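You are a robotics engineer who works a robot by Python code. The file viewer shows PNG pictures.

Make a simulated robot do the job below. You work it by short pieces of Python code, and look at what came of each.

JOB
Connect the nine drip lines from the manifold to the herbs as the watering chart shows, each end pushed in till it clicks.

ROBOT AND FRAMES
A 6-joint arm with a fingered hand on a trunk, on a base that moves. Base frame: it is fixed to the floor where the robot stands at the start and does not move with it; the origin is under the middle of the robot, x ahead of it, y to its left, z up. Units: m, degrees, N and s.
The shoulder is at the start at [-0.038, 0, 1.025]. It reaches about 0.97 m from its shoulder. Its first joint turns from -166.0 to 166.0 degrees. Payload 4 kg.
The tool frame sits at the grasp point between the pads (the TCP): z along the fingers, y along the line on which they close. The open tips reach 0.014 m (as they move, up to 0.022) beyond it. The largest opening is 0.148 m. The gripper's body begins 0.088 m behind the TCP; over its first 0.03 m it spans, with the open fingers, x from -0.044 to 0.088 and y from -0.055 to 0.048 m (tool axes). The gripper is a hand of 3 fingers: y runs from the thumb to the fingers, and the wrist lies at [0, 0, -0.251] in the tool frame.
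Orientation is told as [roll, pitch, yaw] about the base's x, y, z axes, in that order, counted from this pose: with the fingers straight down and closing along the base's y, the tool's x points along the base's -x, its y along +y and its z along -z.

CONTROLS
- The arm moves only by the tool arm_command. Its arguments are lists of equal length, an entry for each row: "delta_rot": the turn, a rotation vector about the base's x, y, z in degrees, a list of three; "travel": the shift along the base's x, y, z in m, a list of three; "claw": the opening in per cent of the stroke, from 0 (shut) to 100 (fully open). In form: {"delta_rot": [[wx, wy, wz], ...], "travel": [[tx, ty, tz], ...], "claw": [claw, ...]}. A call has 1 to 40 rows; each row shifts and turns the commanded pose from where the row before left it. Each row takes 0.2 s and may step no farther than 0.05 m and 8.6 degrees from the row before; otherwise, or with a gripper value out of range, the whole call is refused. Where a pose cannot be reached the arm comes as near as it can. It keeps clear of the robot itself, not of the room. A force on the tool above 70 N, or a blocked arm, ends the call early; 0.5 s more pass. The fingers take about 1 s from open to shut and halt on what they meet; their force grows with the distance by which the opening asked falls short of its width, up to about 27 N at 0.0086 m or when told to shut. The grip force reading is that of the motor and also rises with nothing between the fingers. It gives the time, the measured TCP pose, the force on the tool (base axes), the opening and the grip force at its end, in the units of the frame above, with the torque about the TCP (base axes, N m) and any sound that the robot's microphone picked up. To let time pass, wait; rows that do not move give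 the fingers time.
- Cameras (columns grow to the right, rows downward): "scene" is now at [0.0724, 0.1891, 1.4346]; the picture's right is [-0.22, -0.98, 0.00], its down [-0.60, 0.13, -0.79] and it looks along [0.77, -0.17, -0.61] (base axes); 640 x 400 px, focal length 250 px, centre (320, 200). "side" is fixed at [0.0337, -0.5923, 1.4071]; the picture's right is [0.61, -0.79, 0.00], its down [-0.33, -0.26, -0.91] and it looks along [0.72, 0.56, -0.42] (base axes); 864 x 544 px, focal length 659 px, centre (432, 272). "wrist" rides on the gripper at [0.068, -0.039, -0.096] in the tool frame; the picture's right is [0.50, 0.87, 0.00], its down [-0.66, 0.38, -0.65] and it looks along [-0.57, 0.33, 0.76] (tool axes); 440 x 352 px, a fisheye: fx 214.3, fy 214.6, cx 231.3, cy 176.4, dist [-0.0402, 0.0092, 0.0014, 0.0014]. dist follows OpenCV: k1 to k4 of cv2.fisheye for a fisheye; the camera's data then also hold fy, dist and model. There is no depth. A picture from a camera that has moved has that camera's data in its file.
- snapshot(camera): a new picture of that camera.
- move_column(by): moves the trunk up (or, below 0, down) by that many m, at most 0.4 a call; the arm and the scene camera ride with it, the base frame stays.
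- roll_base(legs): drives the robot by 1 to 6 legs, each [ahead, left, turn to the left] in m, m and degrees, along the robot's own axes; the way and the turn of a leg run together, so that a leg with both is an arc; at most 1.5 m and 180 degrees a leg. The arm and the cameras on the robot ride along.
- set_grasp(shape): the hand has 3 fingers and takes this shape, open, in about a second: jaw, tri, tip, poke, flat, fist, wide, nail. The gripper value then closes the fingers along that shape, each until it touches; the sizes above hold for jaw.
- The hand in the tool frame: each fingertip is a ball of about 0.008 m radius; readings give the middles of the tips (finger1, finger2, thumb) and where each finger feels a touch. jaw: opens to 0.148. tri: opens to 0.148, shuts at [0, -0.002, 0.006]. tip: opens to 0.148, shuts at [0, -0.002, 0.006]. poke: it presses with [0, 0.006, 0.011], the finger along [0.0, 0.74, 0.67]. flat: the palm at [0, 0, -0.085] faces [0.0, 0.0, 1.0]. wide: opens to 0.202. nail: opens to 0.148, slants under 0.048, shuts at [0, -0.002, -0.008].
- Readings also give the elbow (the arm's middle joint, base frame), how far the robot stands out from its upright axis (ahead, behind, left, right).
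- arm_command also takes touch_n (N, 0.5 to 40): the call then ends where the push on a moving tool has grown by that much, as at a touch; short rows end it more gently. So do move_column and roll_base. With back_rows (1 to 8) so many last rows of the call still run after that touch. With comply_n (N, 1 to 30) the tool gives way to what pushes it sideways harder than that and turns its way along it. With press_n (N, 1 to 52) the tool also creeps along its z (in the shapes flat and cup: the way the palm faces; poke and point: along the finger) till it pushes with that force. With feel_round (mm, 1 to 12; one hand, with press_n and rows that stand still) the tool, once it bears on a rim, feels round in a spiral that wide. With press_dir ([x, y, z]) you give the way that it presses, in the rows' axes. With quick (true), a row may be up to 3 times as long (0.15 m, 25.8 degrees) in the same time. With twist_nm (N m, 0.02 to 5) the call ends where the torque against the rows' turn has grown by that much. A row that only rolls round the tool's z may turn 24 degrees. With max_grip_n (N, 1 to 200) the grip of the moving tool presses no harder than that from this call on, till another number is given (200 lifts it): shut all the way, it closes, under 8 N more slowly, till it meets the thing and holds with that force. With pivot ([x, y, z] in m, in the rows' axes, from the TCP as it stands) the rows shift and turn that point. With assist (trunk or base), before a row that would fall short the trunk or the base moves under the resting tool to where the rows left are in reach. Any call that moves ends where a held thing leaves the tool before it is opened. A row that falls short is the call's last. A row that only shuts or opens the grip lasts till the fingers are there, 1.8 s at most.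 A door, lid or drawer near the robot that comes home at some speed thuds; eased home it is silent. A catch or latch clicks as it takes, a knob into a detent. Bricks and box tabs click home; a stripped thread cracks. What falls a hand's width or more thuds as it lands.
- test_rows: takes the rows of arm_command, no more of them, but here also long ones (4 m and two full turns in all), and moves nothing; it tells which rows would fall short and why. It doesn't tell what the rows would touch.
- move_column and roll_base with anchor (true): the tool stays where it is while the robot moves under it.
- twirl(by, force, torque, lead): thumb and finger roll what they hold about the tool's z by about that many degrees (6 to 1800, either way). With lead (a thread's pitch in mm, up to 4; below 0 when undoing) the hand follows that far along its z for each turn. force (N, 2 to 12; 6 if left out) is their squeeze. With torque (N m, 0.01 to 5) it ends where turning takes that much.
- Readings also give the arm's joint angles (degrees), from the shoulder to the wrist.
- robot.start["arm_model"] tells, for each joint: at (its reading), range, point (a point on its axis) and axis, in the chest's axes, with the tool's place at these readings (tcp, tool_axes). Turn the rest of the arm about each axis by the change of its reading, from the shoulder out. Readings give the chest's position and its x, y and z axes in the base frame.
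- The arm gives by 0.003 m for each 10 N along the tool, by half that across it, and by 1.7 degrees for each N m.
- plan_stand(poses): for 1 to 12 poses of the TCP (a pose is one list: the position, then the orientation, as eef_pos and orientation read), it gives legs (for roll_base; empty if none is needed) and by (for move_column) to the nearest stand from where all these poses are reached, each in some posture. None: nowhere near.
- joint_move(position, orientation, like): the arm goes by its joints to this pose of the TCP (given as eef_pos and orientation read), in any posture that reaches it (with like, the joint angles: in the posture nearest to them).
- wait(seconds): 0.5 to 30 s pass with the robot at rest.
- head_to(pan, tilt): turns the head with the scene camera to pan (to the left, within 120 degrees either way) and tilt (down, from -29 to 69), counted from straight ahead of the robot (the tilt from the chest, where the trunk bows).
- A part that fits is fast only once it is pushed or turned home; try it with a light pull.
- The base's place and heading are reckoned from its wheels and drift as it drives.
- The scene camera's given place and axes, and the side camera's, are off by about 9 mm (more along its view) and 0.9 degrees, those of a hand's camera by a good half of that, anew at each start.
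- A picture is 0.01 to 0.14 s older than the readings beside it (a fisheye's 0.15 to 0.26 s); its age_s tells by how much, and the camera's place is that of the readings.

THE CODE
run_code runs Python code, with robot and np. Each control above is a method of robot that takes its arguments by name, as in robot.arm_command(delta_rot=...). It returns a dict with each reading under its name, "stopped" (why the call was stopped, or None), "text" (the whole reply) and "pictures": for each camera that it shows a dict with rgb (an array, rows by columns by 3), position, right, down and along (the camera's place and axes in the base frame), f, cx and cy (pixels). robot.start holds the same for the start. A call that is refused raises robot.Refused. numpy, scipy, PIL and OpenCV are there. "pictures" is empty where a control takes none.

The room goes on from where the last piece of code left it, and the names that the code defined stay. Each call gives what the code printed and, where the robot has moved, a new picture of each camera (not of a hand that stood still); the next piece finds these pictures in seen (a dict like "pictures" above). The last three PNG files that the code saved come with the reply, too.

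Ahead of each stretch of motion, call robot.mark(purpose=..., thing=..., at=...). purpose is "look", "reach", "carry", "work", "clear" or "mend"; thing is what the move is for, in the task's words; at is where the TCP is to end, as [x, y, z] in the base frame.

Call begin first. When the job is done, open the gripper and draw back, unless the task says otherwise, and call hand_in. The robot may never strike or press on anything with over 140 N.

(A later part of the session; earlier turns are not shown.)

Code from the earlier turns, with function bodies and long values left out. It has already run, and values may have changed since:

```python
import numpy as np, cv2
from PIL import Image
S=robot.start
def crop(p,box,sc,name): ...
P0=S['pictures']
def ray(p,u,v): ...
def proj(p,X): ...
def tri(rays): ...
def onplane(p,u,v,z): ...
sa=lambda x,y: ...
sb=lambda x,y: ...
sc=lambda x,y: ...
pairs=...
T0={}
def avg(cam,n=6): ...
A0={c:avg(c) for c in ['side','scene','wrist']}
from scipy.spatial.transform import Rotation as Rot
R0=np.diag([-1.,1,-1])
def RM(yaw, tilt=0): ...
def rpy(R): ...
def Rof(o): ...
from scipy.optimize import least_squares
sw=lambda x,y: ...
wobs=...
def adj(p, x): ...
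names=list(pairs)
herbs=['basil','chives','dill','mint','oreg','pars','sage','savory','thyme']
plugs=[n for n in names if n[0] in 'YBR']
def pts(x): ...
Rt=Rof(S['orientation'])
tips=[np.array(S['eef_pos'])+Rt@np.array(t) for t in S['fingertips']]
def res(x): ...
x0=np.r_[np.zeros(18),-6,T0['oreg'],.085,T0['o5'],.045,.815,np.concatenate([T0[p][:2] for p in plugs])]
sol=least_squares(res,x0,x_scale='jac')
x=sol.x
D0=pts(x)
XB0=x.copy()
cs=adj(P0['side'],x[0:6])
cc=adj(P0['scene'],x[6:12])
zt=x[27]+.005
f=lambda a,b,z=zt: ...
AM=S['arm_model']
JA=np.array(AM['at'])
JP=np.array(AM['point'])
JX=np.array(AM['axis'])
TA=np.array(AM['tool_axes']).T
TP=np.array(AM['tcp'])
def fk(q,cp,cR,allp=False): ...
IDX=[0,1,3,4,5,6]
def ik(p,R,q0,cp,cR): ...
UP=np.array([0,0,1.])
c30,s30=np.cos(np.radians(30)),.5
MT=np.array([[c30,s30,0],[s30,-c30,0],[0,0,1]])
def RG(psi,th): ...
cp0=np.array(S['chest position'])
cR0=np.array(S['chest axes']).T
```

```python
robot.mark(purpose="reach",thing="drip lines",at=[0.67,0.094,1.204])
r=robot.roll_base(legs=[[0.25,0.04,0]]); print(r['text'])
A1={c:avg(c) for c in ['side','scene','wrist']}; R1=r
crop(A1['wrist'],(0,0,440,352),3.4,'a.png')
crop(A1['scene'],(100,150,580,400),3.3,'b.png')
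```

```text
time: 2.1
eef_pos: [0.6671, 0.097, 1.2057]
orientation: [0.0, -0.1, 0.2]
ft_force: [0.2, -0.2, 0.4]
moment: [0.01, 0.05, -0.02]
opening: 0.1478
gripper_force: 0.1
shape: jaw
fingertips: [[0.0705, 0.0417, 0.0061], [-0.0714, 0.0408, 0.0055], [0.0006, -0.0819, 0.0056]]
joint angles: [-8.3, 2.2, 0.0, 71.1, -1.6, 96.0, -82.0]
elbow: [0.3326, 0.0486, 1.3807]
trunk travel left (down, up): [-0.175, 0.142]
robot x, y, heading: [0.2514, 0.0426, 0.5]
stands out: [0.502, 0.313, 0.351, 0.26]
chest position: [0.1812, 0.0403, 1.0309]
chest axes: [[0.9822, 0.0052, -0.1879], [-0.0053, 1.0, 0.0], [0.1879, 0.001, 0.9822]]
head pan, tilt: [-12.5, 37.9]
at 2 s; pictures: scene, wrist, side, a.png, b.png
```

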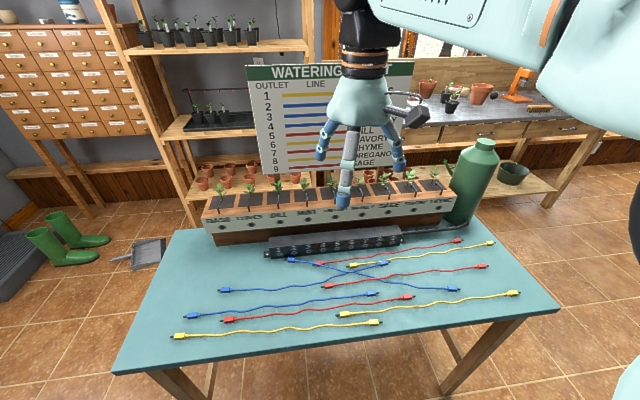

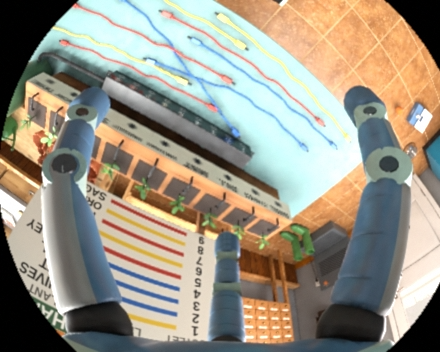

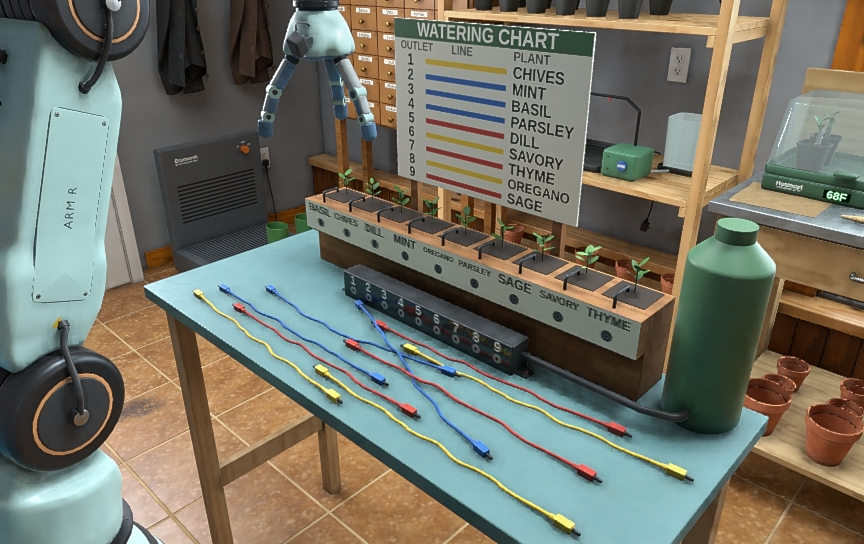

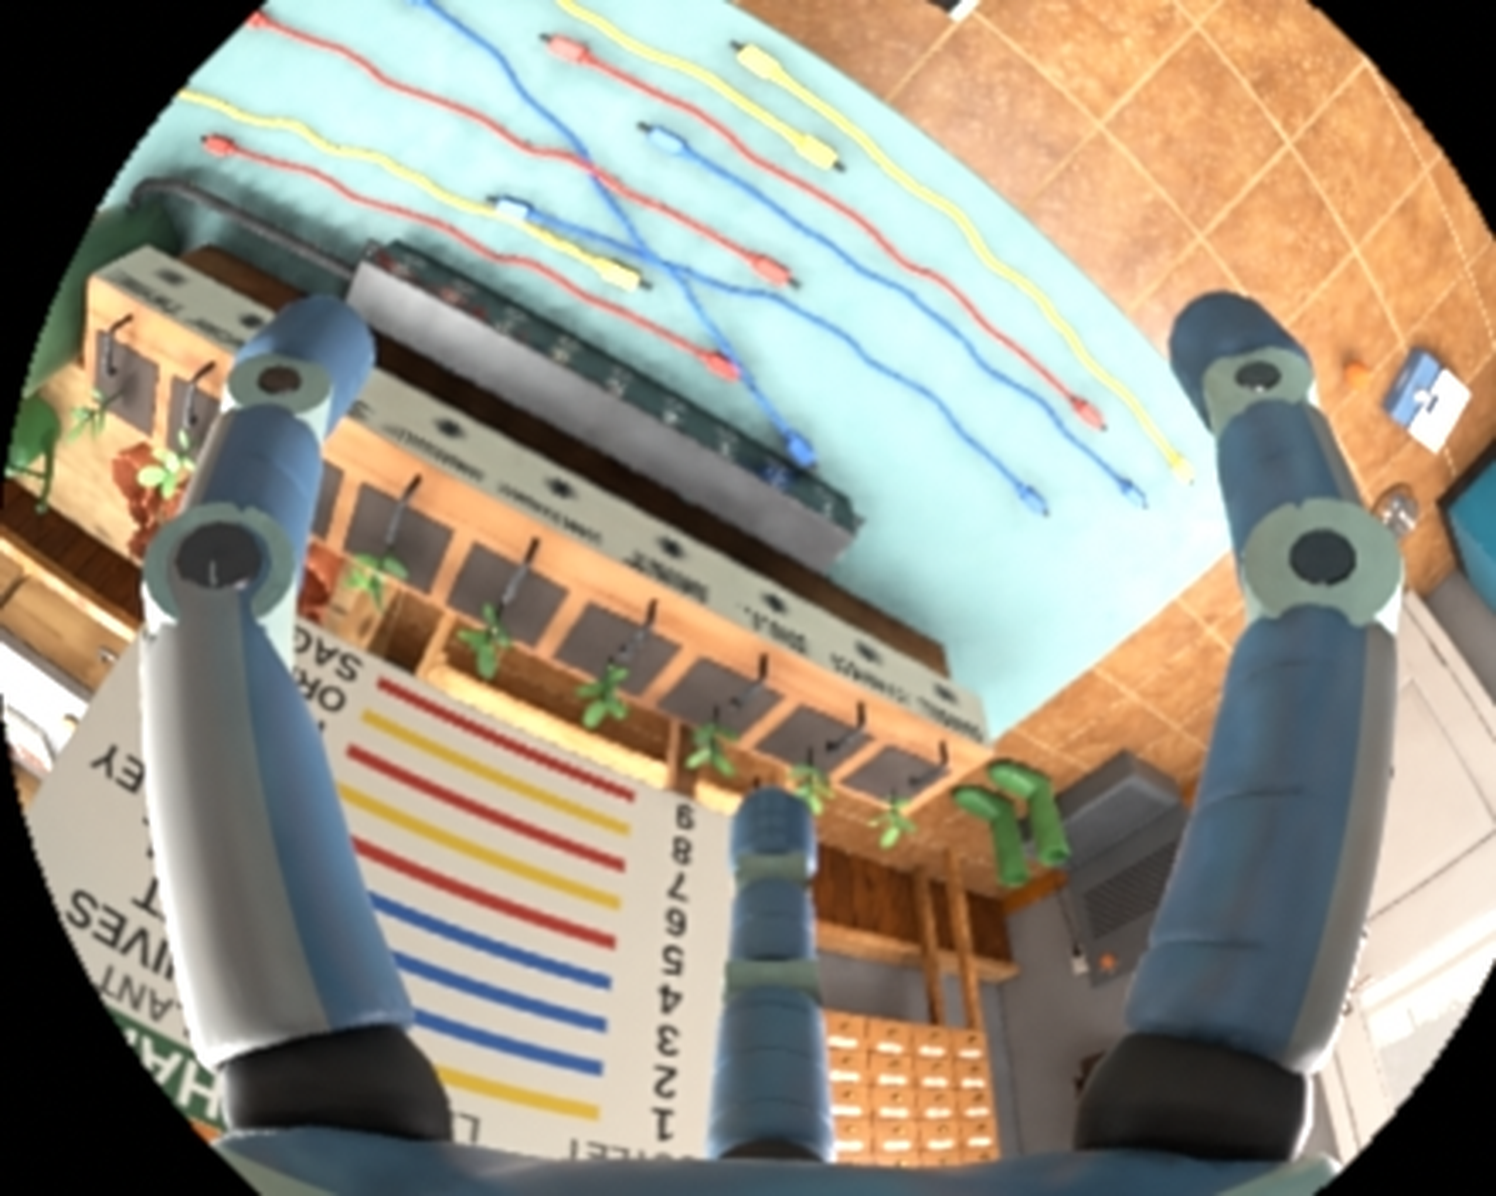

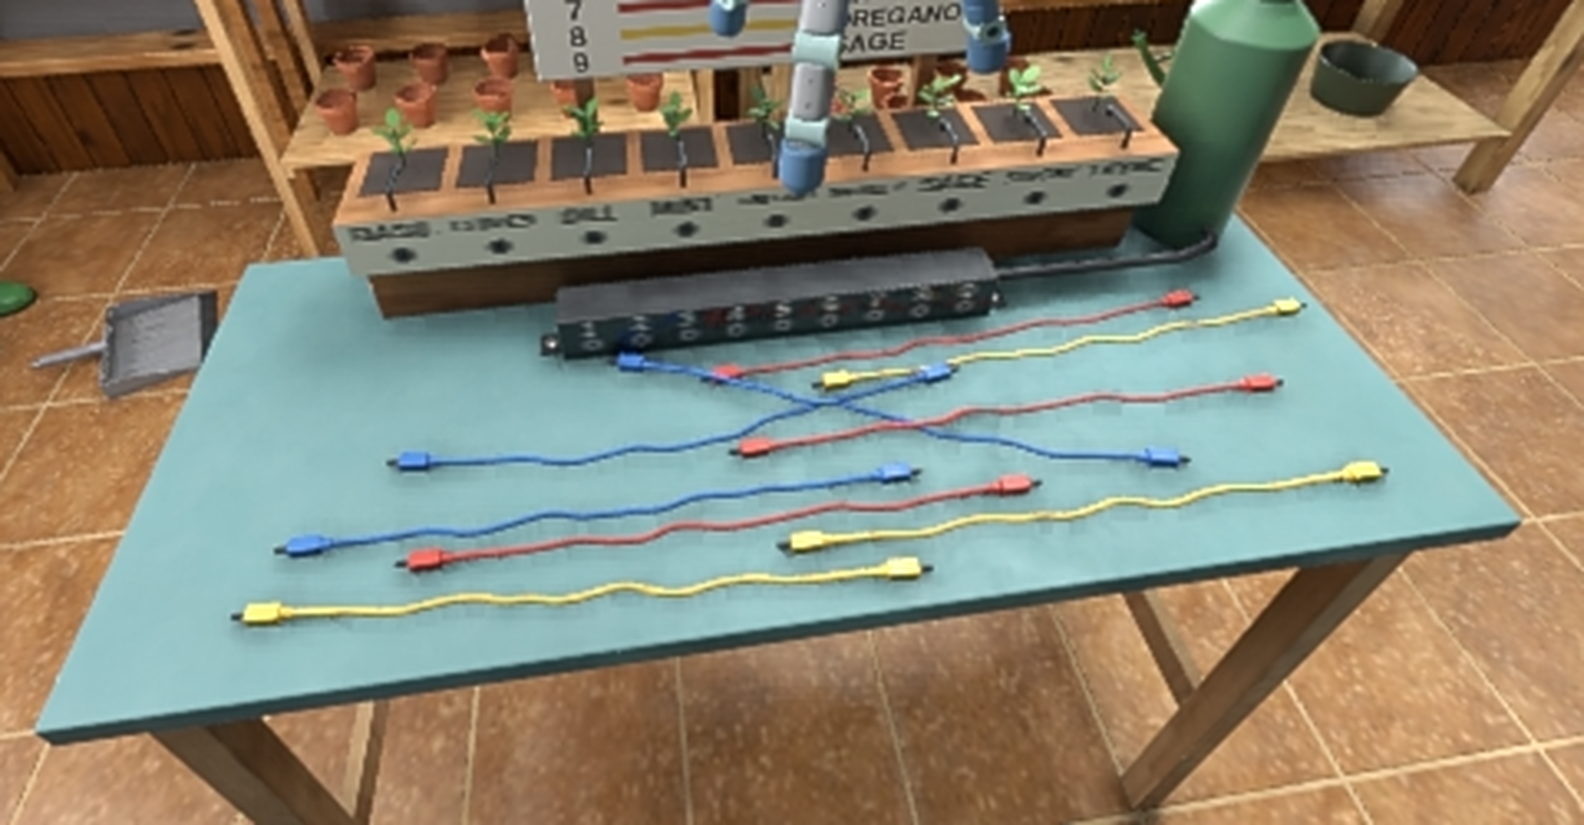

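```python
import pickle,time
LOG=[]
def keep(r,tag=''):
    global last
    last=r; LOG.append((tag,{k:v for k,v in r.items()})); return r
def brief(r):
    print('t',r['time'],'stop',r['stopped'],'p',r['eef_pos'],'o',r['orientation'],'F',r['ft_force'],'M',r['moment'],'open',r['opening'],'gf',r['gripper_force'])
    print('  tips',r['fingertips'],'q',r['joint angles'])
    ex=[l for l in r['text'].split('\n') if not l.startswith(('time','eef_pos','orientation','ft_force','moment','opening','gripper_force','shape','fingertips','joint angles','elbow','trunk travel','robot x','stands out','chest','head pan'))]
    if ex: print('  ',ex)
def cur(r=None):
    r=r or last; return np.array(r['eef_pos']),Rof(r['orientation'])
def chest(r=None):
    r=r or last; return np.array(r['chest position']),np.array(r['chest axes']).T
keep(R1,'roll')
print(A1['wrist']['position'],A1['scene']['position'])
TH=55
Rg=RG(84,TH); pg=D0['R2L']+[-.01,-.04,.15]
q,e=ik(pg,Rg,[10,30,0,110,-110,-60,80],*chest()); print(q,e)
robot.mark(purpose="reach",thing="red drip line, manifold end",at=[float(v) for v in D0['R2L']])
r=keep(robot.set_grasp(shape='tip')); brief(r)
r=keep(robot.joint_move(position=pg.tolist(),orientation=rpy(Rg).tolist(),like=q.tolist()),'jm'); brief(r); print(pg,rpy(Rg))
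CP,CR=pg.copy(),Rg.copy()
A2={c:avg(c,3) for c in ['side','scene','wrist']}; R2=r
crop(A2['wrist'],(0,0,440,352),3.4,'a.png')
```

```text
[0.6    0.0585 1.3001] [0.3208 0.2307 1.4345]
[  21.5074   20.7742    0.      104.2302 -121.7963  -77.3814  103.3402] 1.792665811593746e-10
t 3.0 stop None p [0.6672, 0.0971, 1.2059] o [0.0, -0.1, 0.2] F [-0.3, 0.0, -0.6] M [-0.01, 0.0, 0.0] open 0.1478 gf 0.1
  tips [[0.0705, 0.0417, 0.0061], [-0.0714, 0.0408, 0.0055], [0.0006, -0.0819, 0.0056]] q [-8.3, 2.2, 0.0, 71.1, -1.6, 96.0, -82.0]
t 8.3 stop None p [0.6964, 0.0728, 0.9658] o [35.6, 45.2, -50.7] F [1.0, -0.2, -0.8] M [-0.01, -0.04, -0.01] open 0.1479 gf 0.1
  tips [[0.0705, 0.0417, 0.0061], [-0.0714, 0.0408, 0.0055], [0.0006, -0.0819, 0.0056]] q [21.6, 20.8, 0.0, 104.1, -121.9, -77.5, 103.3]
[0.6973 0.0737 0.9652] [ 35.5296  45.1866 -50.8121]
at 8 s; pictures: scene, wrist, side, a.png
```

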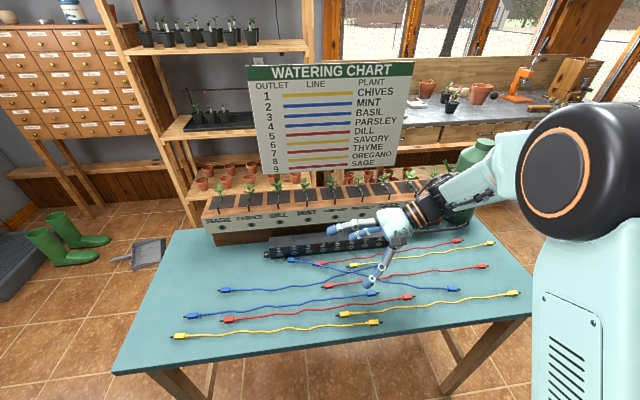

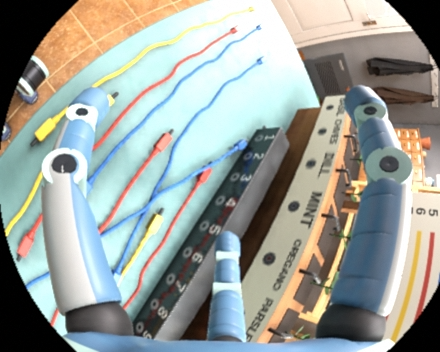

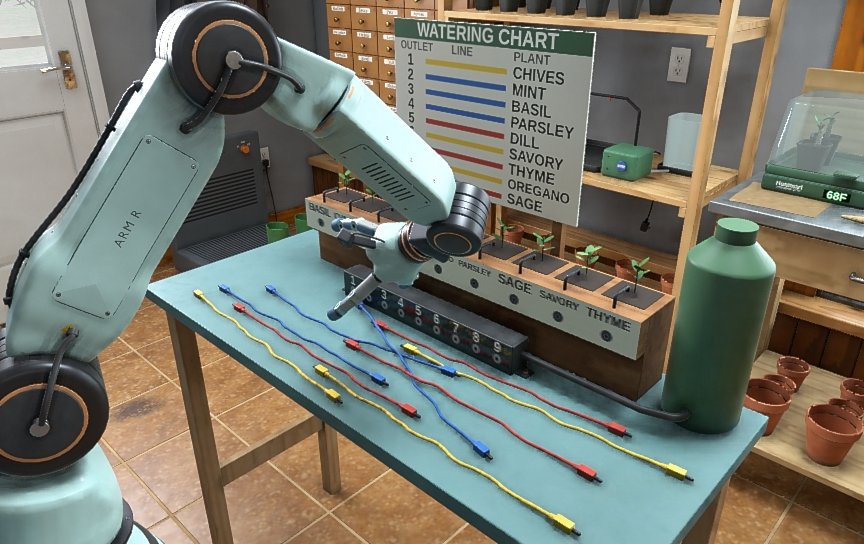

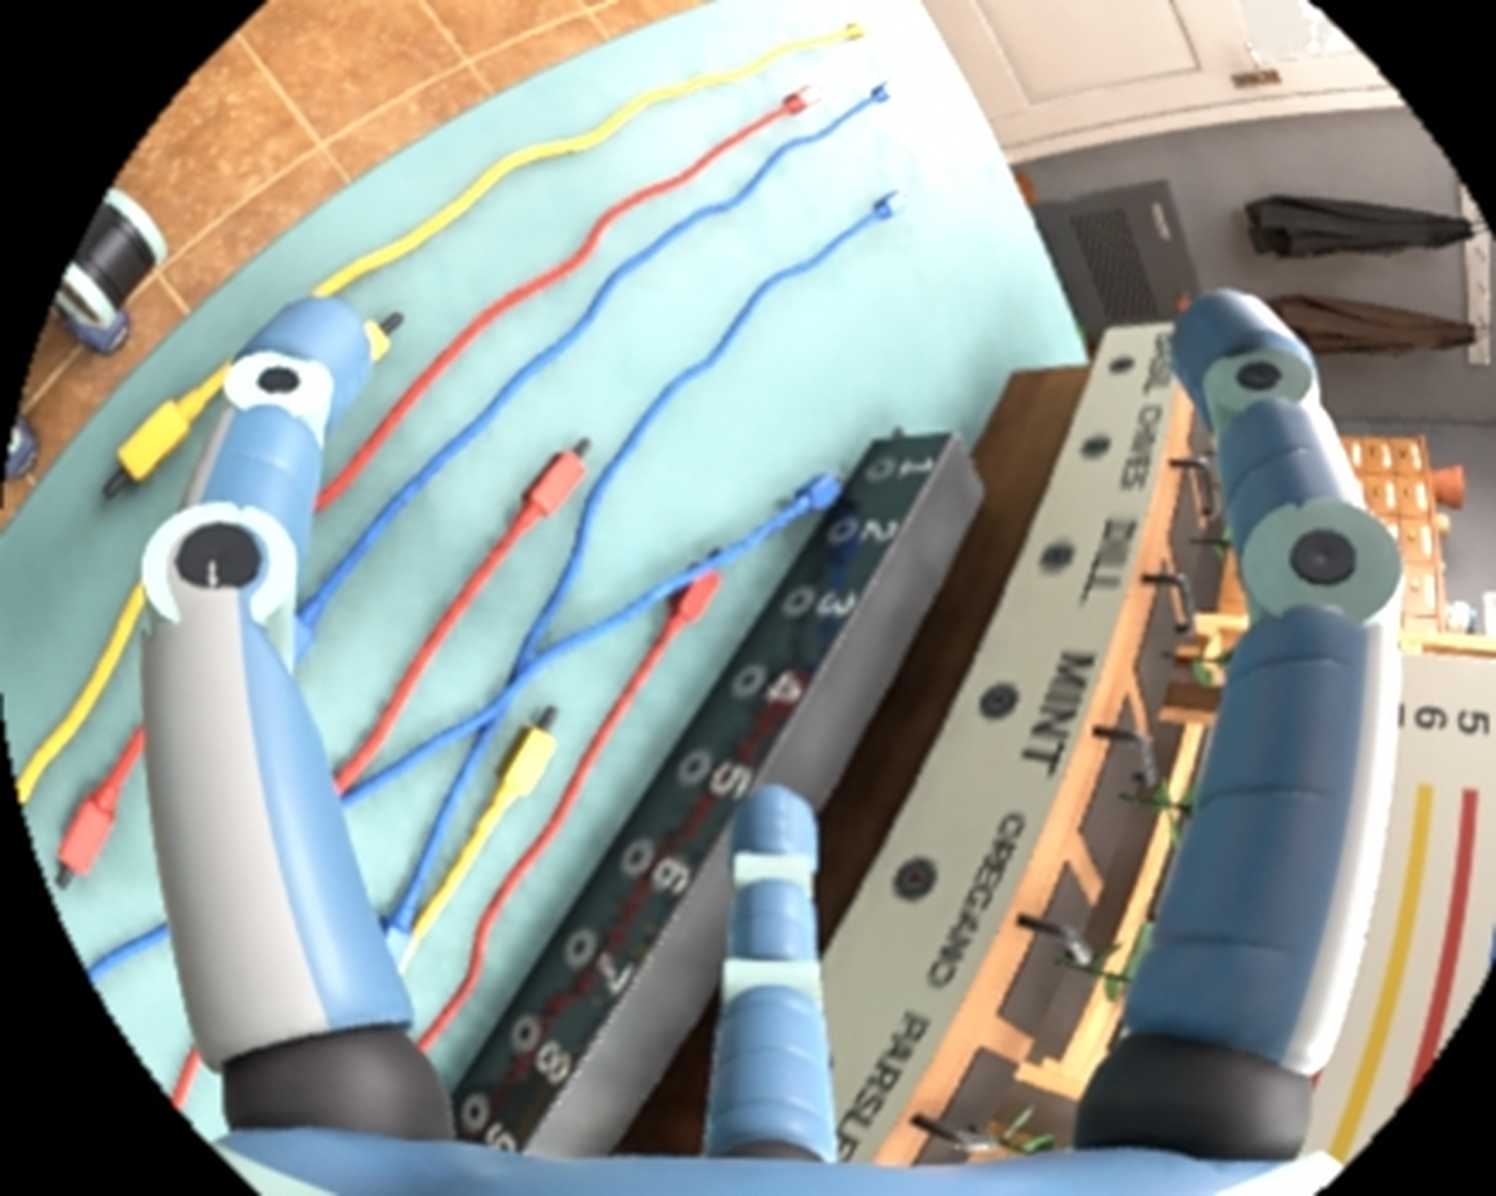

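```python
socks=herbs+['o%d'%i for i in range(1,10)]
def sample(p,X,interp=cv2.INTER_CUBIC):
    uv=proj(p,X.reshape(-1,3)).reshape(X.shape[:-1]+(2,)).astype(np.float32)
    return cv2.remap(p['rgb'],uv[...,0],uv[...,1],interp,borderValue=0)
def grid(c,ex,ey,hw,hh,res):
    a=np.arange(-round(hw/res),round(hw/res)+1)*res; b=np.arange(-round(hh/res),round(hh/res)+1)*res
    return c+a[None,:,None]*ex+b[:,None,None]*ey
YAW=XB0[18]
def nt(yaw=None):
    a=np.radians(YAW if yaw is None else yaw); return np.array([np.cos(a),np.sin(a),0]),np.array([np.sin(a),-np.cos(a),0])
N,T=nt()
cw=adj(A2['wrist'],XB0[12:18])
rows=[]
for grp in (socks[:9],socks[9:]):
    rows.append(np.hstack([sample(cw,grid(D0[s],T,-UP,.02,.02,.00025)) for s in grp]))
cs=adj(A2['side'],XB0[0:6])
for grp in (socks[:9],socks[9:]):
    rows.append(np.hstack([sample(adj(A1['side'],XB0[0:6]),grid(D0[s],T,-UP,.02,.02,.00025)) for s in grp]))
Image.fromarray(np.vstack(rows)).save('a.png')
```

```text
at 8 s; pictures: a.png
```

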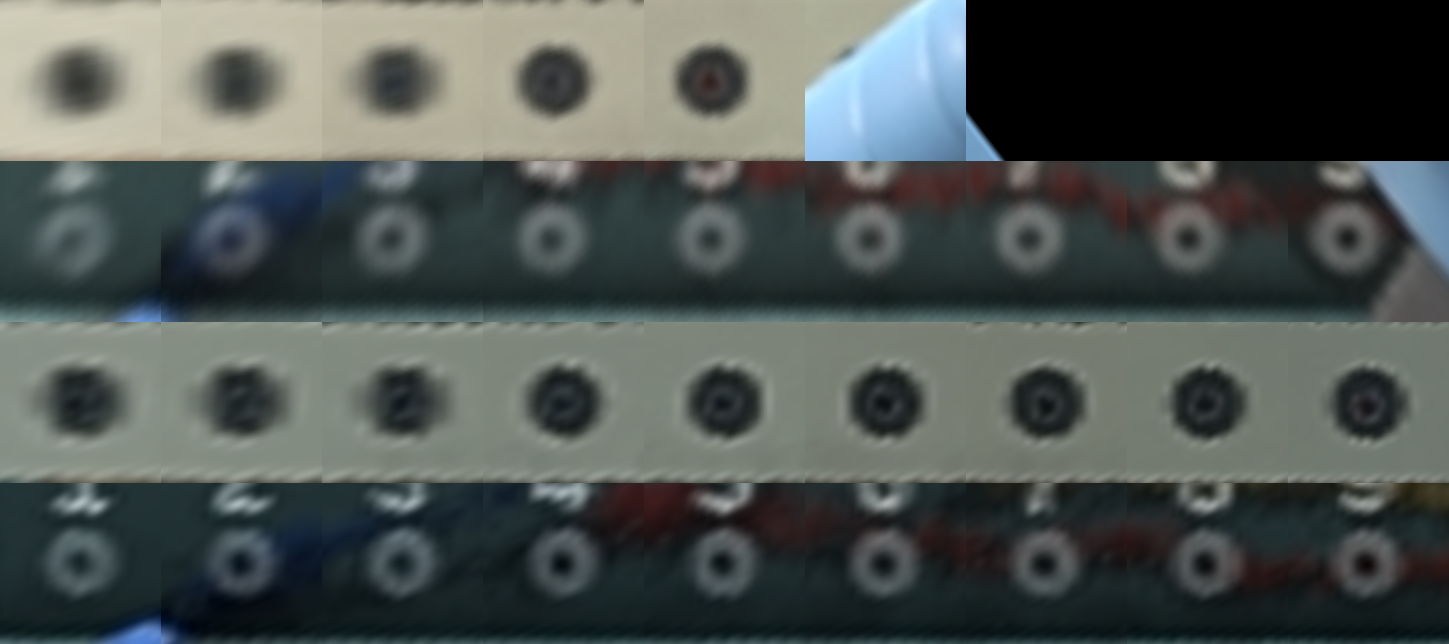

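```python
RES=.00025
_g=np.arange(-48,49)*RES; _rr=np.hypot(*np.meshgrid(_g,_g))
def ringT(kind,blur):
    t=(_rr<.0088).astype(np.float32)*-1 if kind=='h' else ((_rr<.0082)&(_rr>.003)).astype(np.float32)
    return cv2.GaussianBlur(t,(0,0),blur/RES)
def detect(p,s,X,srch=.008):
    d=X-p['position']; dist=np.linalg.norm(d)
    if d@p['along']<.02 or abs(d@N)/dist<.25: return None
    uv=proj(p,X); H,W=p['rgb'].shape[:2]
    if not(8<uv[0]<W-8 and 8<uv[1]<H-8): return None
    im=sample(p,grid(X,T,-UP,.012+srch,.012+srch,RES)).astype(np.float32)
    g=im[...,1]
    t=ringT('o' if s[0]=='o' and s[1].isdigit() else 'h',max(.0004,.6*dist/p['f']))
    m=cv2.matchTemplate(g,t,cv2.TM_CCOEFF_NORMED); _,mx,_,(i,j)=cv2.minMaxLoc(m)
    if not(0<i<m.shape[1]-1 and 0<j<m.shape[0]-1): return None
    di=.5*(m[j,i-1]-m[j,i+1])/(m[j,i-1]-2*m[j,i]+m[j,i+1]); dj=.5*(m[j-1,i]-m[j+1,i])/(m[j-1,i]-2*m[j,i]+m[j+1,i])
    c=(m.shape[0]-1)/2
    Xn=X+T*(i+di-c)*RES-UP*(j+dj-c)*RES
    return proj(p,Xn),mx,Xn-X
VIEWS=[]  # dict(cam,pic,obs,start)
G=dict(side=XB0[0:6].copy(),scene=XB0[6:12].copy(),wrist=XB0[12:18].copy(),st=np.zeros(3),rig=np.r_[XB0[18:27],0.],zp=np.array([XB0[27]]),pl=XB0[28:].copy())
def world(G):
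    g=G['rig']; n,t=nt(g[0]); n2,t2=nt(g[0]+g[9]); D={}
    for i,h in enumerate(herbs): D[h]=g[1:4]+t*g[4]*(i-4)
    for i in range(9): D['o%d'%(i+1)]=g[5:8]+t2*g[8]*(i-4)
    for i,pn in enumerate(plugs): D[pn]=np.array([G['pl'][2*i],G['pl'][2*i+1],G['zp'][0]])
    return D
def moved(p,R,c,t):
    q=dict(p); q['position']=R@(p['position']-c)+c+t
    for k in('right','down','along'): q[k]=R@p[k]
    return q
def ortho(p):
    B=np.stack([p['right'],p['down'],p['along']],1); U,_,V=np.linalg.svd(B); B=U@V
    q=dict(p); q['right'],q['down'],q['along']=B.T; return q
def vcam(v,G,dv=None):
    p=adj(v['pic'],G[v['cam']]); dv=v['d'] if dv is None else dv
    if v['cam']!='side': p=moved(p,Rot.from_rotvec(np.radians(dv[:3])).as_matrix(),p['position'],dv[3:])
    if v['start'] or v['cam']=='side': p=moved(p,Rot.from_euler('z',G['st'][2],degrees=True).as_matrix(),np.array([.25,.04,0]),np.r_[G['st'][:2],0])
    return p
def addview(cam,pic,start=False,man=None,thr=.85,srch=.008,skip=()):
    v=dict(cam=cam,pic=ortho(pic),start=start,d=np.zeros(6),obs={}); p=vcam(v,G); D=world(G)
    for s in socks:
        if s in skip: continue
        o=detect(p,s,D[s],srch)
        if o and o[1]>thr: v['obs'][s]=(o[0],.25)
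    for k,uv in (man or {}).items(): v['obs'][k]=(np.array(uv),.7)
    VIEWS.append(v); return v
PRI=dict(side=np.r_[[.55]*3,[.006]*3],scene=np.r_[[.55]*3,[.006]*3],wrist=np.r_[[.35]*3,[.0035]*3],st=np.array([.005,.005,.5]))
DVS=np.r_[[.12]*3,[.0008]*3]
EXTRA=[]
def ba(verbose=True):
    global N,T,YAW,DW
    keys=list(G); sz=[len(G[k]) for k in keys]; off=np.r_[0,np.cumsum(sz)]
    x0=np.r_[np.concatenate([G[k] for k in keys]),np.concatenate([v['d'] for v in VIEWS])]
    un=lambda x:{k:x[off[i]:off[i+1]] for i,k in enumerate(keys)}
    def vres(v,g,D,dv):
        ks=list(v['obs']); 
        if not ks: return dv/DVS
        p=vcam(v,g,dv)
        return np.r_[((proj(p,np.array([D[k] for k in ks]))-np.array([v['obs'][k][0] for k in ks]))/np.array([v['obs'][k][1] for k in ks])[:,None]).ravel(),dv/DVS]
    def f(x):
        g=un(x); D=world(g); r=[vres(v,g,D,x[off[-1]+6*i:off[-1]+6*i+6]) for i,v in enumerate(VIEWS)]
        r+=[g[k]/PRI[k] for k in PRI]+[g['rig'][9:]/.5]+[e(g) for e in EXTRA]
        return np.concatenate(r)
    n=len(f(x0)); sp=np.zeros((n,len(x0)),bool); sp[:,:off[-1]]=True; k=0
    for i,v in enumerate(VIEWS):
        m=2*len(v['obs'])+6; sp[k:k+m,off[-1]+6*i:off[-1]+6*i+6]=True; k+=m
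    def jac(x):
        f0=f(x); J=np.zeros((n,len(x))); h=1e-6
        for j in range(off[-1]):
            y=x.copy(); y[j]+=h; J[:,j]=(f(y)-f0)/h
        for j in range(6):
            y=x.copy(); y[off[-1]+j::6]+=h; d=(f(y)-f0)/h
            J[:,off[-1]+j::6]=d[:,None]*sp[:,off[-1]+j::6]
        return J
    s=least_squares(f,x0,jac=jac,x_scale='jac',loss='soft_l1',f_scale=2.,max_nfev=25)
    G.update({k:v.copy() for k,v in un(s.x).items()})
    for i,v in enumerate(VIEWS): v['d']=s.x[off[-1]+6*i:off[-1]+6*i+6].copy()
    YAW=G['rig'][0]; N,T=nt(); DW=world(G)
    sd=un(np.sqrt(np.diag(np.linalg.pinv(s.jac.T@s.jac,rcond=1e-14))))
    if verbose:
        for k in keys[:-1]: print(k,G[k],'+-',sd[k])
        for v in VIEWS[-8:]:
            rr=vres(v,G,DW,v['d'])[:-6]; print(v['cam'],len(v['obs']),np.round(np.sqrt(np.mean(rr**2)),2) if len(rr) else '',v['d'])
addview('side',A1['side'],man={k:pairs[k][0] for k in plugs})
addview('scene',A0['scene'],True,man={k:pairs[k][1] for k in plugs},thr=.8)
addview('wrist',A0['wrist'],True,man={k:v for k,v in wobs.items() if k in plugs})
s3=lambda x,y:(100+x/3.3-.5,150+y/3.3-.5); w34=lambda x,y:(x/3.4-.5,y/3.4-.5)
addview('scene',A1['scene'],thr=.8,man=dict(Y1L=s3(263,613),Y1R=s3(904,569),R1L=s3(425,560),R1R=s3(1015,485),B1L=s3(305,546),B1R=s3(896,473),B2L=s3(414,461),R2L=s3(754,447),R2R=s3(1259,383),Y2L=s3(806,542),Y2R=s3(1362,471),B3L=s3(630,361),B3R=s3(1163,458),Y3L=s3(835,379),Y3R=s3(1285,307),R3L=s3(727,373),R3R=s3(1178,298)))
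addview('wrist',A1['wrist'],man=dict(Y1R=w34(759,62),R1R=w34(569,50),B1R=w34(666,141),Y2L=w34(820,153),R2L=w34(773,270),Y3L=w34(623,276),R3L=w34(724,367),R3R=w34(219,145),B3L=w34(798,447),B2L=w34(1032,497),B1L=w34(1132,491),R1L=w34(1088,413),Y1L=w34(1181,468)))
addview('wrist',A2['wrist'],man=dict(Y1R=w34(155,438),R1R=w34(87,840),R2L=w34(556,484),Y3L=w34(528,763),R3L=w34(695,595),B3L=w34(820,491),B2L=w34(885,208),B1L=w34(879,96),R1L=w34(797,101),Y1L=w34(851,32)))
ba()
for k in ('R2L','B3L','R3L','o2','o9'): print(k,DW[k])
```

```text
side [-0.6729 -0.1358  0.0718 -0.0028  0.0008 -0.0084] +- [0.1424 0.2036 0.1684 0.0038 0.003  0.0043]
scene [0.3388 0.5725 0.5954 0.0002 0.0102 0.0056] +- [0.2319 0.2108 0.1604 0.0029 0.0034 0.0031]
wrist [0.2763 0.4452 0.4292 0.0035 0.0006 0.0002] +- [0.1436 0.1617 0.187  0.0014 0.0014 0.003 ]
st [0.0037 0.004  0.2023] +- [0.0021 0.002  0.1408]
rig [-5.4072  0.8726  0.0579  0.9132  0.0842  0.8215  0.063   0.8278  0.0446 -0.0095] +- [0.2218 0.0029 0.0015 0.0029 0.0005 0.0027 0.0015 0.0032 0.0003 0.0854]
zp [0.8129] +- [0.0033]
side 35 0.37 [-0. -0. -0.  0. -0. -0.]
scene 34 0.45 [-0.0267  0.0114 -0.0398 -0.     -0.0002 -0.0002]
wrist 26 0.46 [ 0.0351 -0.0081  0.0457  0.0002  0.0003  0.    ]
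scene 34 0.35 [ 0.0282 -0.0275  0.0049  0.      0.0002  0.    ]
wrist 18 0.61 [ 0.0339  0.0233  0.0068 -0.0002 -0.0004  0.    ]
wrist 22 1.03 [0.0288 0.0731 0.0071 0.0002 0.0001 0.0001]
R2L [0.7097 0.1197 0.8129]
B3L [0.8213 0.2098 0.8129]
R3L [0.7898 0.1256 0.8129]
o2 [0.8341 0.196  0.8278]
o9 [ 0.8047 -0.1145  0.8278]
at 8 s; pictures: none, as the robot has not moved
```

```python
from scipy.spatial.transform import Slerp
from scipy.interpolate import CubicSpline
CL=100.
def mkrows(path,claws):
    # path: list of (p,R) after the commanded pose
    p0,R0_=CP,CR; tr=[];dr=[]
    for p,R in path:
        tr.append([float(x) for x in p-p0]); dr.append([float(x) for x in np.degrees(Rot.from_matrix(R@R0_.T).as_rotvec())]); p0,R0_=p,R
    return dict(travel=tr,delta_rot=dr,claw=[float(np.clip(c,0,100)) for c in claws])
def run(path,claws,tag='',quiet=False,**kw):
    global CP,CR,CL
    r=keep(robot.arm_command(**mkrows(path,claws),**kw),tag)
    CL=claws[-1]
    if r['stopped'] or 'press_n' in kw or 'comply_n' in kw: CP,CR=cur(r)
    else: CP,CR=path[-1][0].copy(),path[-1][1].copy()
    if not quiet:
        brief(r); print('  p-cmd mm',np.round((cur(r)[0]-path[-1][0])*1000,1),'rot',np.round(np.degrees(Rot.from_matrix(cur(r)[1]@path[-1][1].T).as_rotvec()),2))
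    return r
def line(p,R,n=None,vmax=.035,wmax=7.,p0=None,Ra=None):
    p0=CP if p0 is None else p0; Ra=CR if Ra is None else Ra
    rv=Rot.from_matrix(R@Ra.T).as_rotvec()
    n=n or max(1,int(np.ceil(1.3*max(np.linalg.norm(p-p0)/vmax,np.degrees(np.linalg.norm(rv))/wmax))))
    s=np.arange(1,n+1)/n; s=.45*s+.55*(3*s**2-2*s**3)
    return [(p0+(p-p0)*k,Rot.from_rotvec(rv*k).as_matrix()@Ra) for k in s]
UT=MT[0];LT=MT[1];ZT_=MT[2]
def Boff(r_=.0156): return ZT_*.006-UT*r_/2   # middle between the two side tips, tool frame
def fl(psi): a=np.radians(psi); return np.array([np.cos(a),np.sin(a),0]),np.array([-np.sin(a),np.cos(a),0])
c=vcam(VIEWS[-1],G)
a=onplane(c,*w34(586,443),.8129); b=onplane(c,*w34(527,522),.8129); psi=np.degrees(np.arctan2(*(a-b)[[1,0]])); print(psi)
f_,l_=fl(psi); Rg=RG(psi,TH)
pg=DW['R2L']-f_*.0065+UP*.035-Rg@Boff()
path=line(pg,Rg,n=7)
r=run(path,list(np.linspace(100,20,8)[1:]),'hover')
A3={c:avg(c,3) for c in ['side','scene','wrist']}; R3=r
crop(A3['wrist'],(0,0,440,352),3.4,'a.png')
crop(A3['side'],(290,230,490,390),6,'b.png')
```

```text
89.01627164309372
t 10.2 stop None p [0.7102, 0.1119, 0.8575] o [35.4, 45.4, -45.8] F [-1.0, 1.1, 1.5] M [-0.02, -0.01, 0.02] open 0.0496 gf 0.1
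  tips [[0.0251, 0.0148, 0.0061], [-0.0248, 0.0142, 0.0061], [0.0001, -0.0393, 0.0056]] q [15.4, 33.9, 0.0, 101.6, -119.4, -70.8, 94.6]
   ["joints allow a turn about the tool's z of: [70.0, -260.0]"]
  p-cmd mm [ 0.6 -0.9 -0.3] rot [0.09 0.21 0.09]
at 10 s; pictures: scene, wrist, side, a.png, b.png
```

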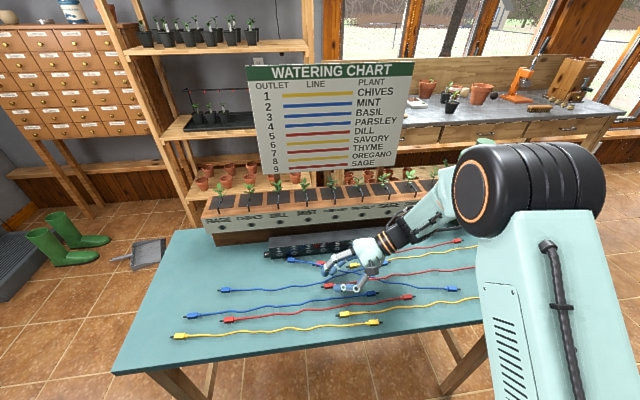

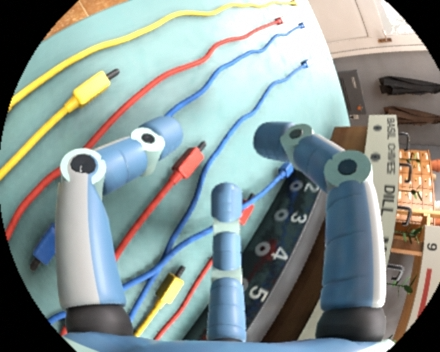

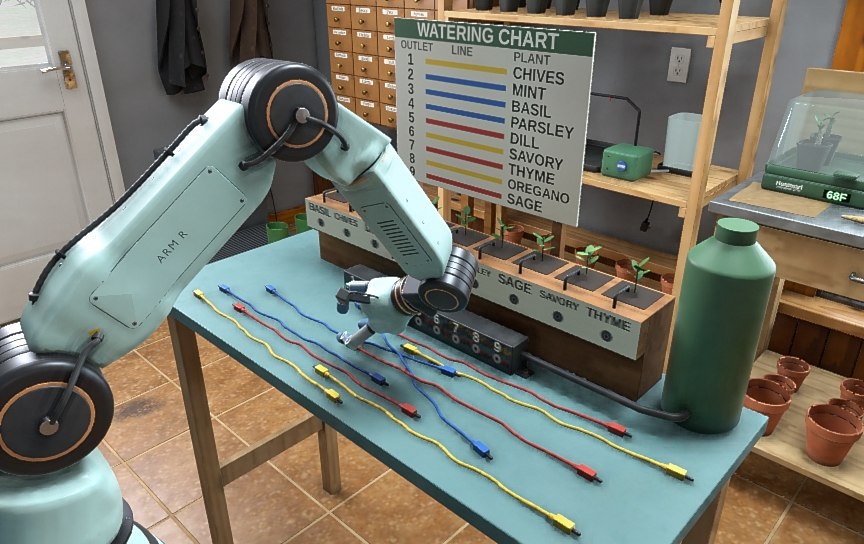

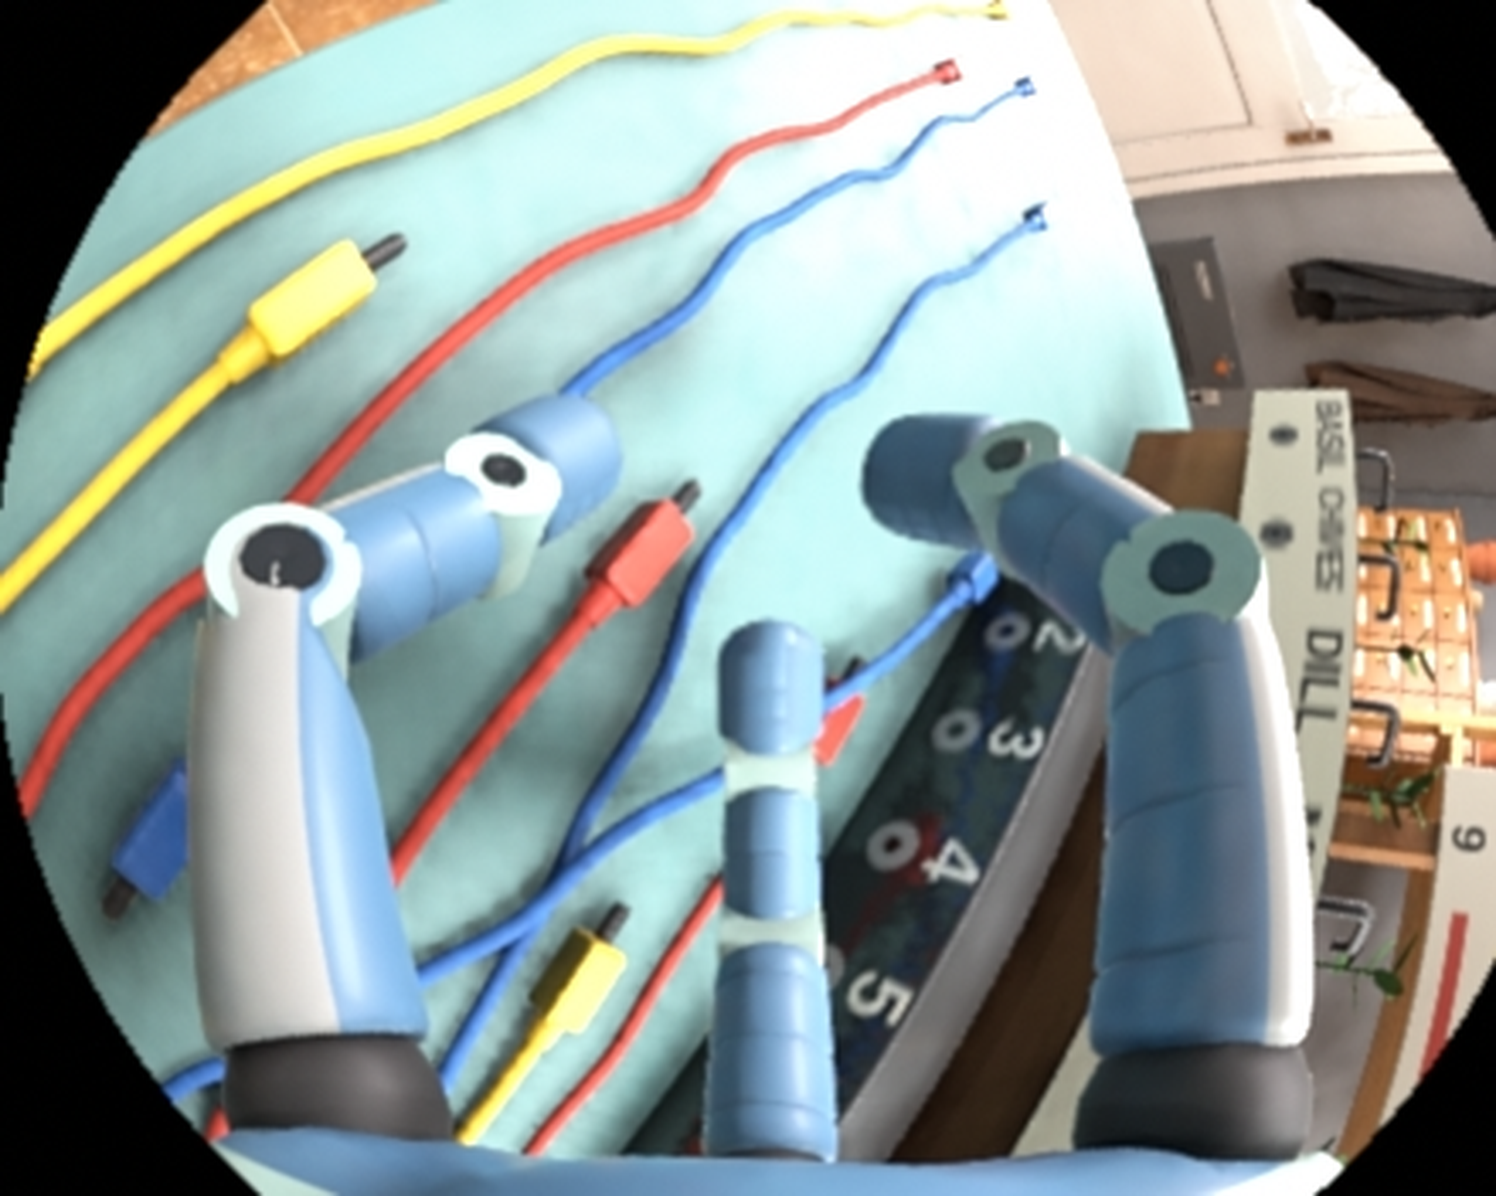

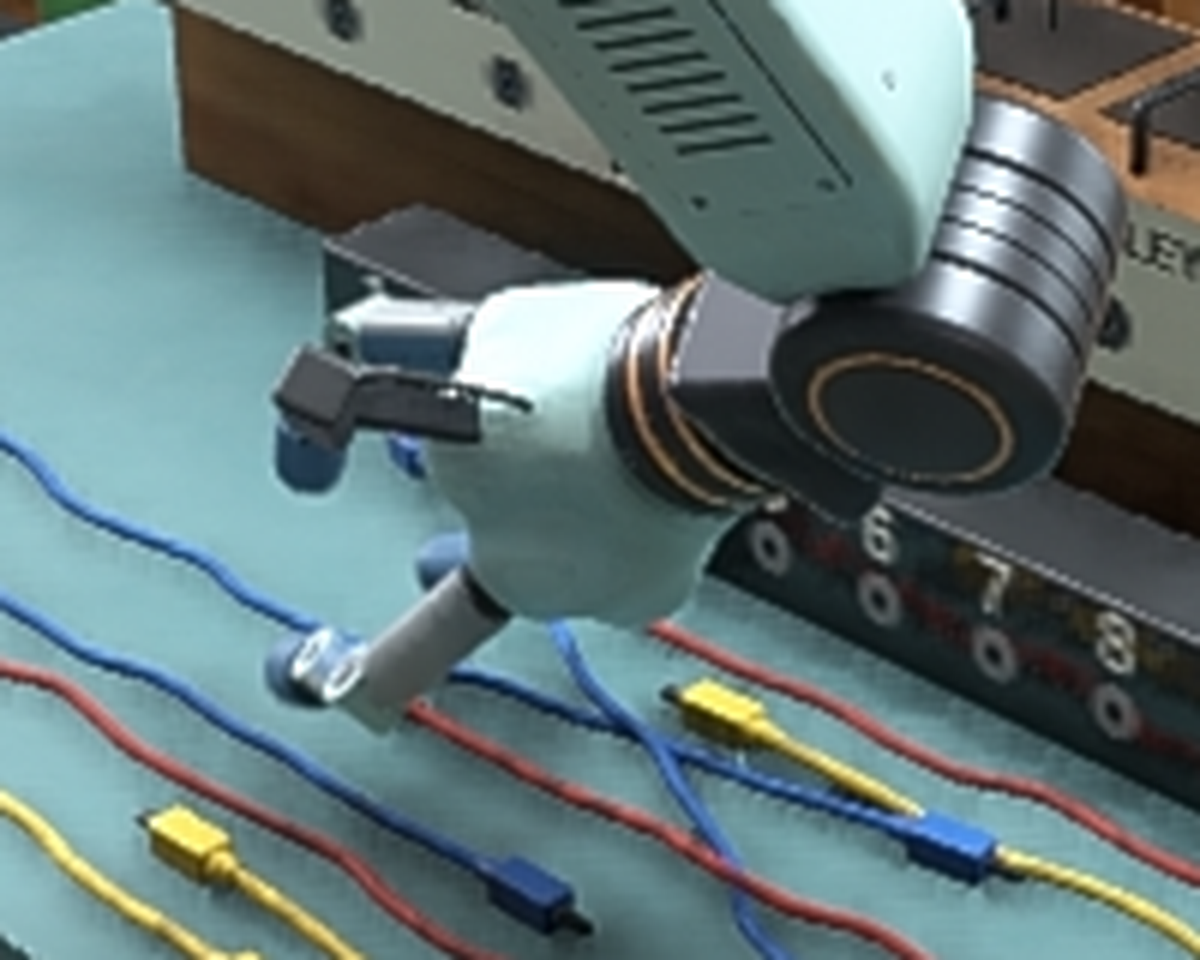

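```python
r=keep(robot.wait(seconds=.5)); brief(r); print(r['text'])
A3['wrist']=avg('wrist',4)
v=addview('wrist',A3['wrist'],man=dict(R2L=w34(641,553),Y2L=w34(312,299),Y3L=w34(578,981),B2L=w34(1034,218),B1L=w34(1024,87),R1L=w34(947,71),Y1L=w34(996,9)));print(v['obs'].keys())
ba()
crop(A3['wrist'],(55,55,235,200),8,'a.png')
```

```text
t 10.9 stop None p [0.7103, 0.1117, 0.8578] o [35.4, 45.3, -45.8] F [0.1, 0.3, -0.3] M [-0.01, -0.02, 0.01] open 0.0282 gf 0.1
  tips [[0.0073, 0.0039, -0.0004], [-0.008, 0.0033, -0.0008], [0.001, -0.0145, 0.0014]] q [15.5, 33.9, 0.0, 101.7, -119.4, -70.7, 94.6]
   ['mean force: [0.37, -0.56, 0.27]']
time: 10.9
eef_pos: [0.7103, 0.1117, 0.8578]
orientation: [35.4, 45.3, -45.8]
ft_force: [0.1, 0.3, -0.3]
mean force: [0.37, -0.56, 0.27]
moment: [-0.01, -0.02, 0.01]
opening: 0.0282
gripper_force: 0.1
shape: tip
fingertips: [[0.0073, 0.0039, -0.0004], [-0.008, 0.0033, -0.0008], [0.001, -0.0145, 0.0014]]
joint angles: [15.5, 33.9, 0.0, 101.7, -119.4, -70.7, 94.6]
elbow: [0.493, -0.0204, 1.2641]
trunk travel left (down, up): [-0.175, 0.142]
robot x, y, heading: [0.2519, 0.0426, 0.5]
stands out: [0.515, 0.313, 0.351, 0.26]
chest position: [0.1813, 0.0404, 1.0309]
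chest axes: [[0.9823, 0.0053, -0.1875], [-0.0054, 1.0, 0.0], [0.1875, 0.001, 0.9823]]
head pan, tilt: [-12.5, 37.9]
dict_keys(['basil', 'chives', 'o3', 'o4', 'R2L', 'Y2L', 'Y3L', 'B2L', 'B1L', 'R1L', 'Y1L'])
side [-0.6081 -0.0071  0.0611 -0.0044  0.0019 -0.01  ] +- [0.1379 0.1959 0.1681 0.0037 0.0028 0.0039]
scene [ 0.4442  0.6185  0.6695 -0.0002  0.0114  0.005 ] +- [0.2328 0.2068 0.1554 0.0028 0.0034 0.0029]
wrist [ 0.3099  0.3945  0.5623  0.0034  0.0013 -0.0001] +- [0.1331 0.1419 0.1796 0.0012 0.0013 0.0029]
st [0.0033 0.0043 0.2194] +- [0.0018 0.0019 0.1396]
rig [-5.5077  0.873   0.0576  0.9134  0.0843  0.822   0.0629  0.8278  0.0446  0.0009] +- [0.2108 0.0026 0.0015 0.0026 0.0004 0.0024 0.0015 0.0027 0.0002 0.0836]
zp [0.8125] +- [0.0028]
side 35 0.42 [ 0.  0.  0.  0. -0.  0.]
scene 34 0.47 [-0.026   0.019  -0.0475  0.     -0.0002 -0.0002]
wrist 26 0.46 [ 0.0225 -0.0311  0.0705  0.0002  0.0003  0.0001]
scene 34 0.39 [ 0.0275 -0.0397  0.0096 -0.      0.0002  0.0001]
wrist 18 0.62 [ 0.0184  0.0065  0.0488 -0.0002 -0.0003 -0.    ]
wrist 22 0.95 [0.0086 0.0199 0.0298 0.0003 0.0006 0.0003]
wrist 11 0.73 [ 0.0711  0.1219 -0.0695 -0.0002 -0.0006 -0.0001]
at 11 s; pictures: scene, wrist, side, a.png
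```

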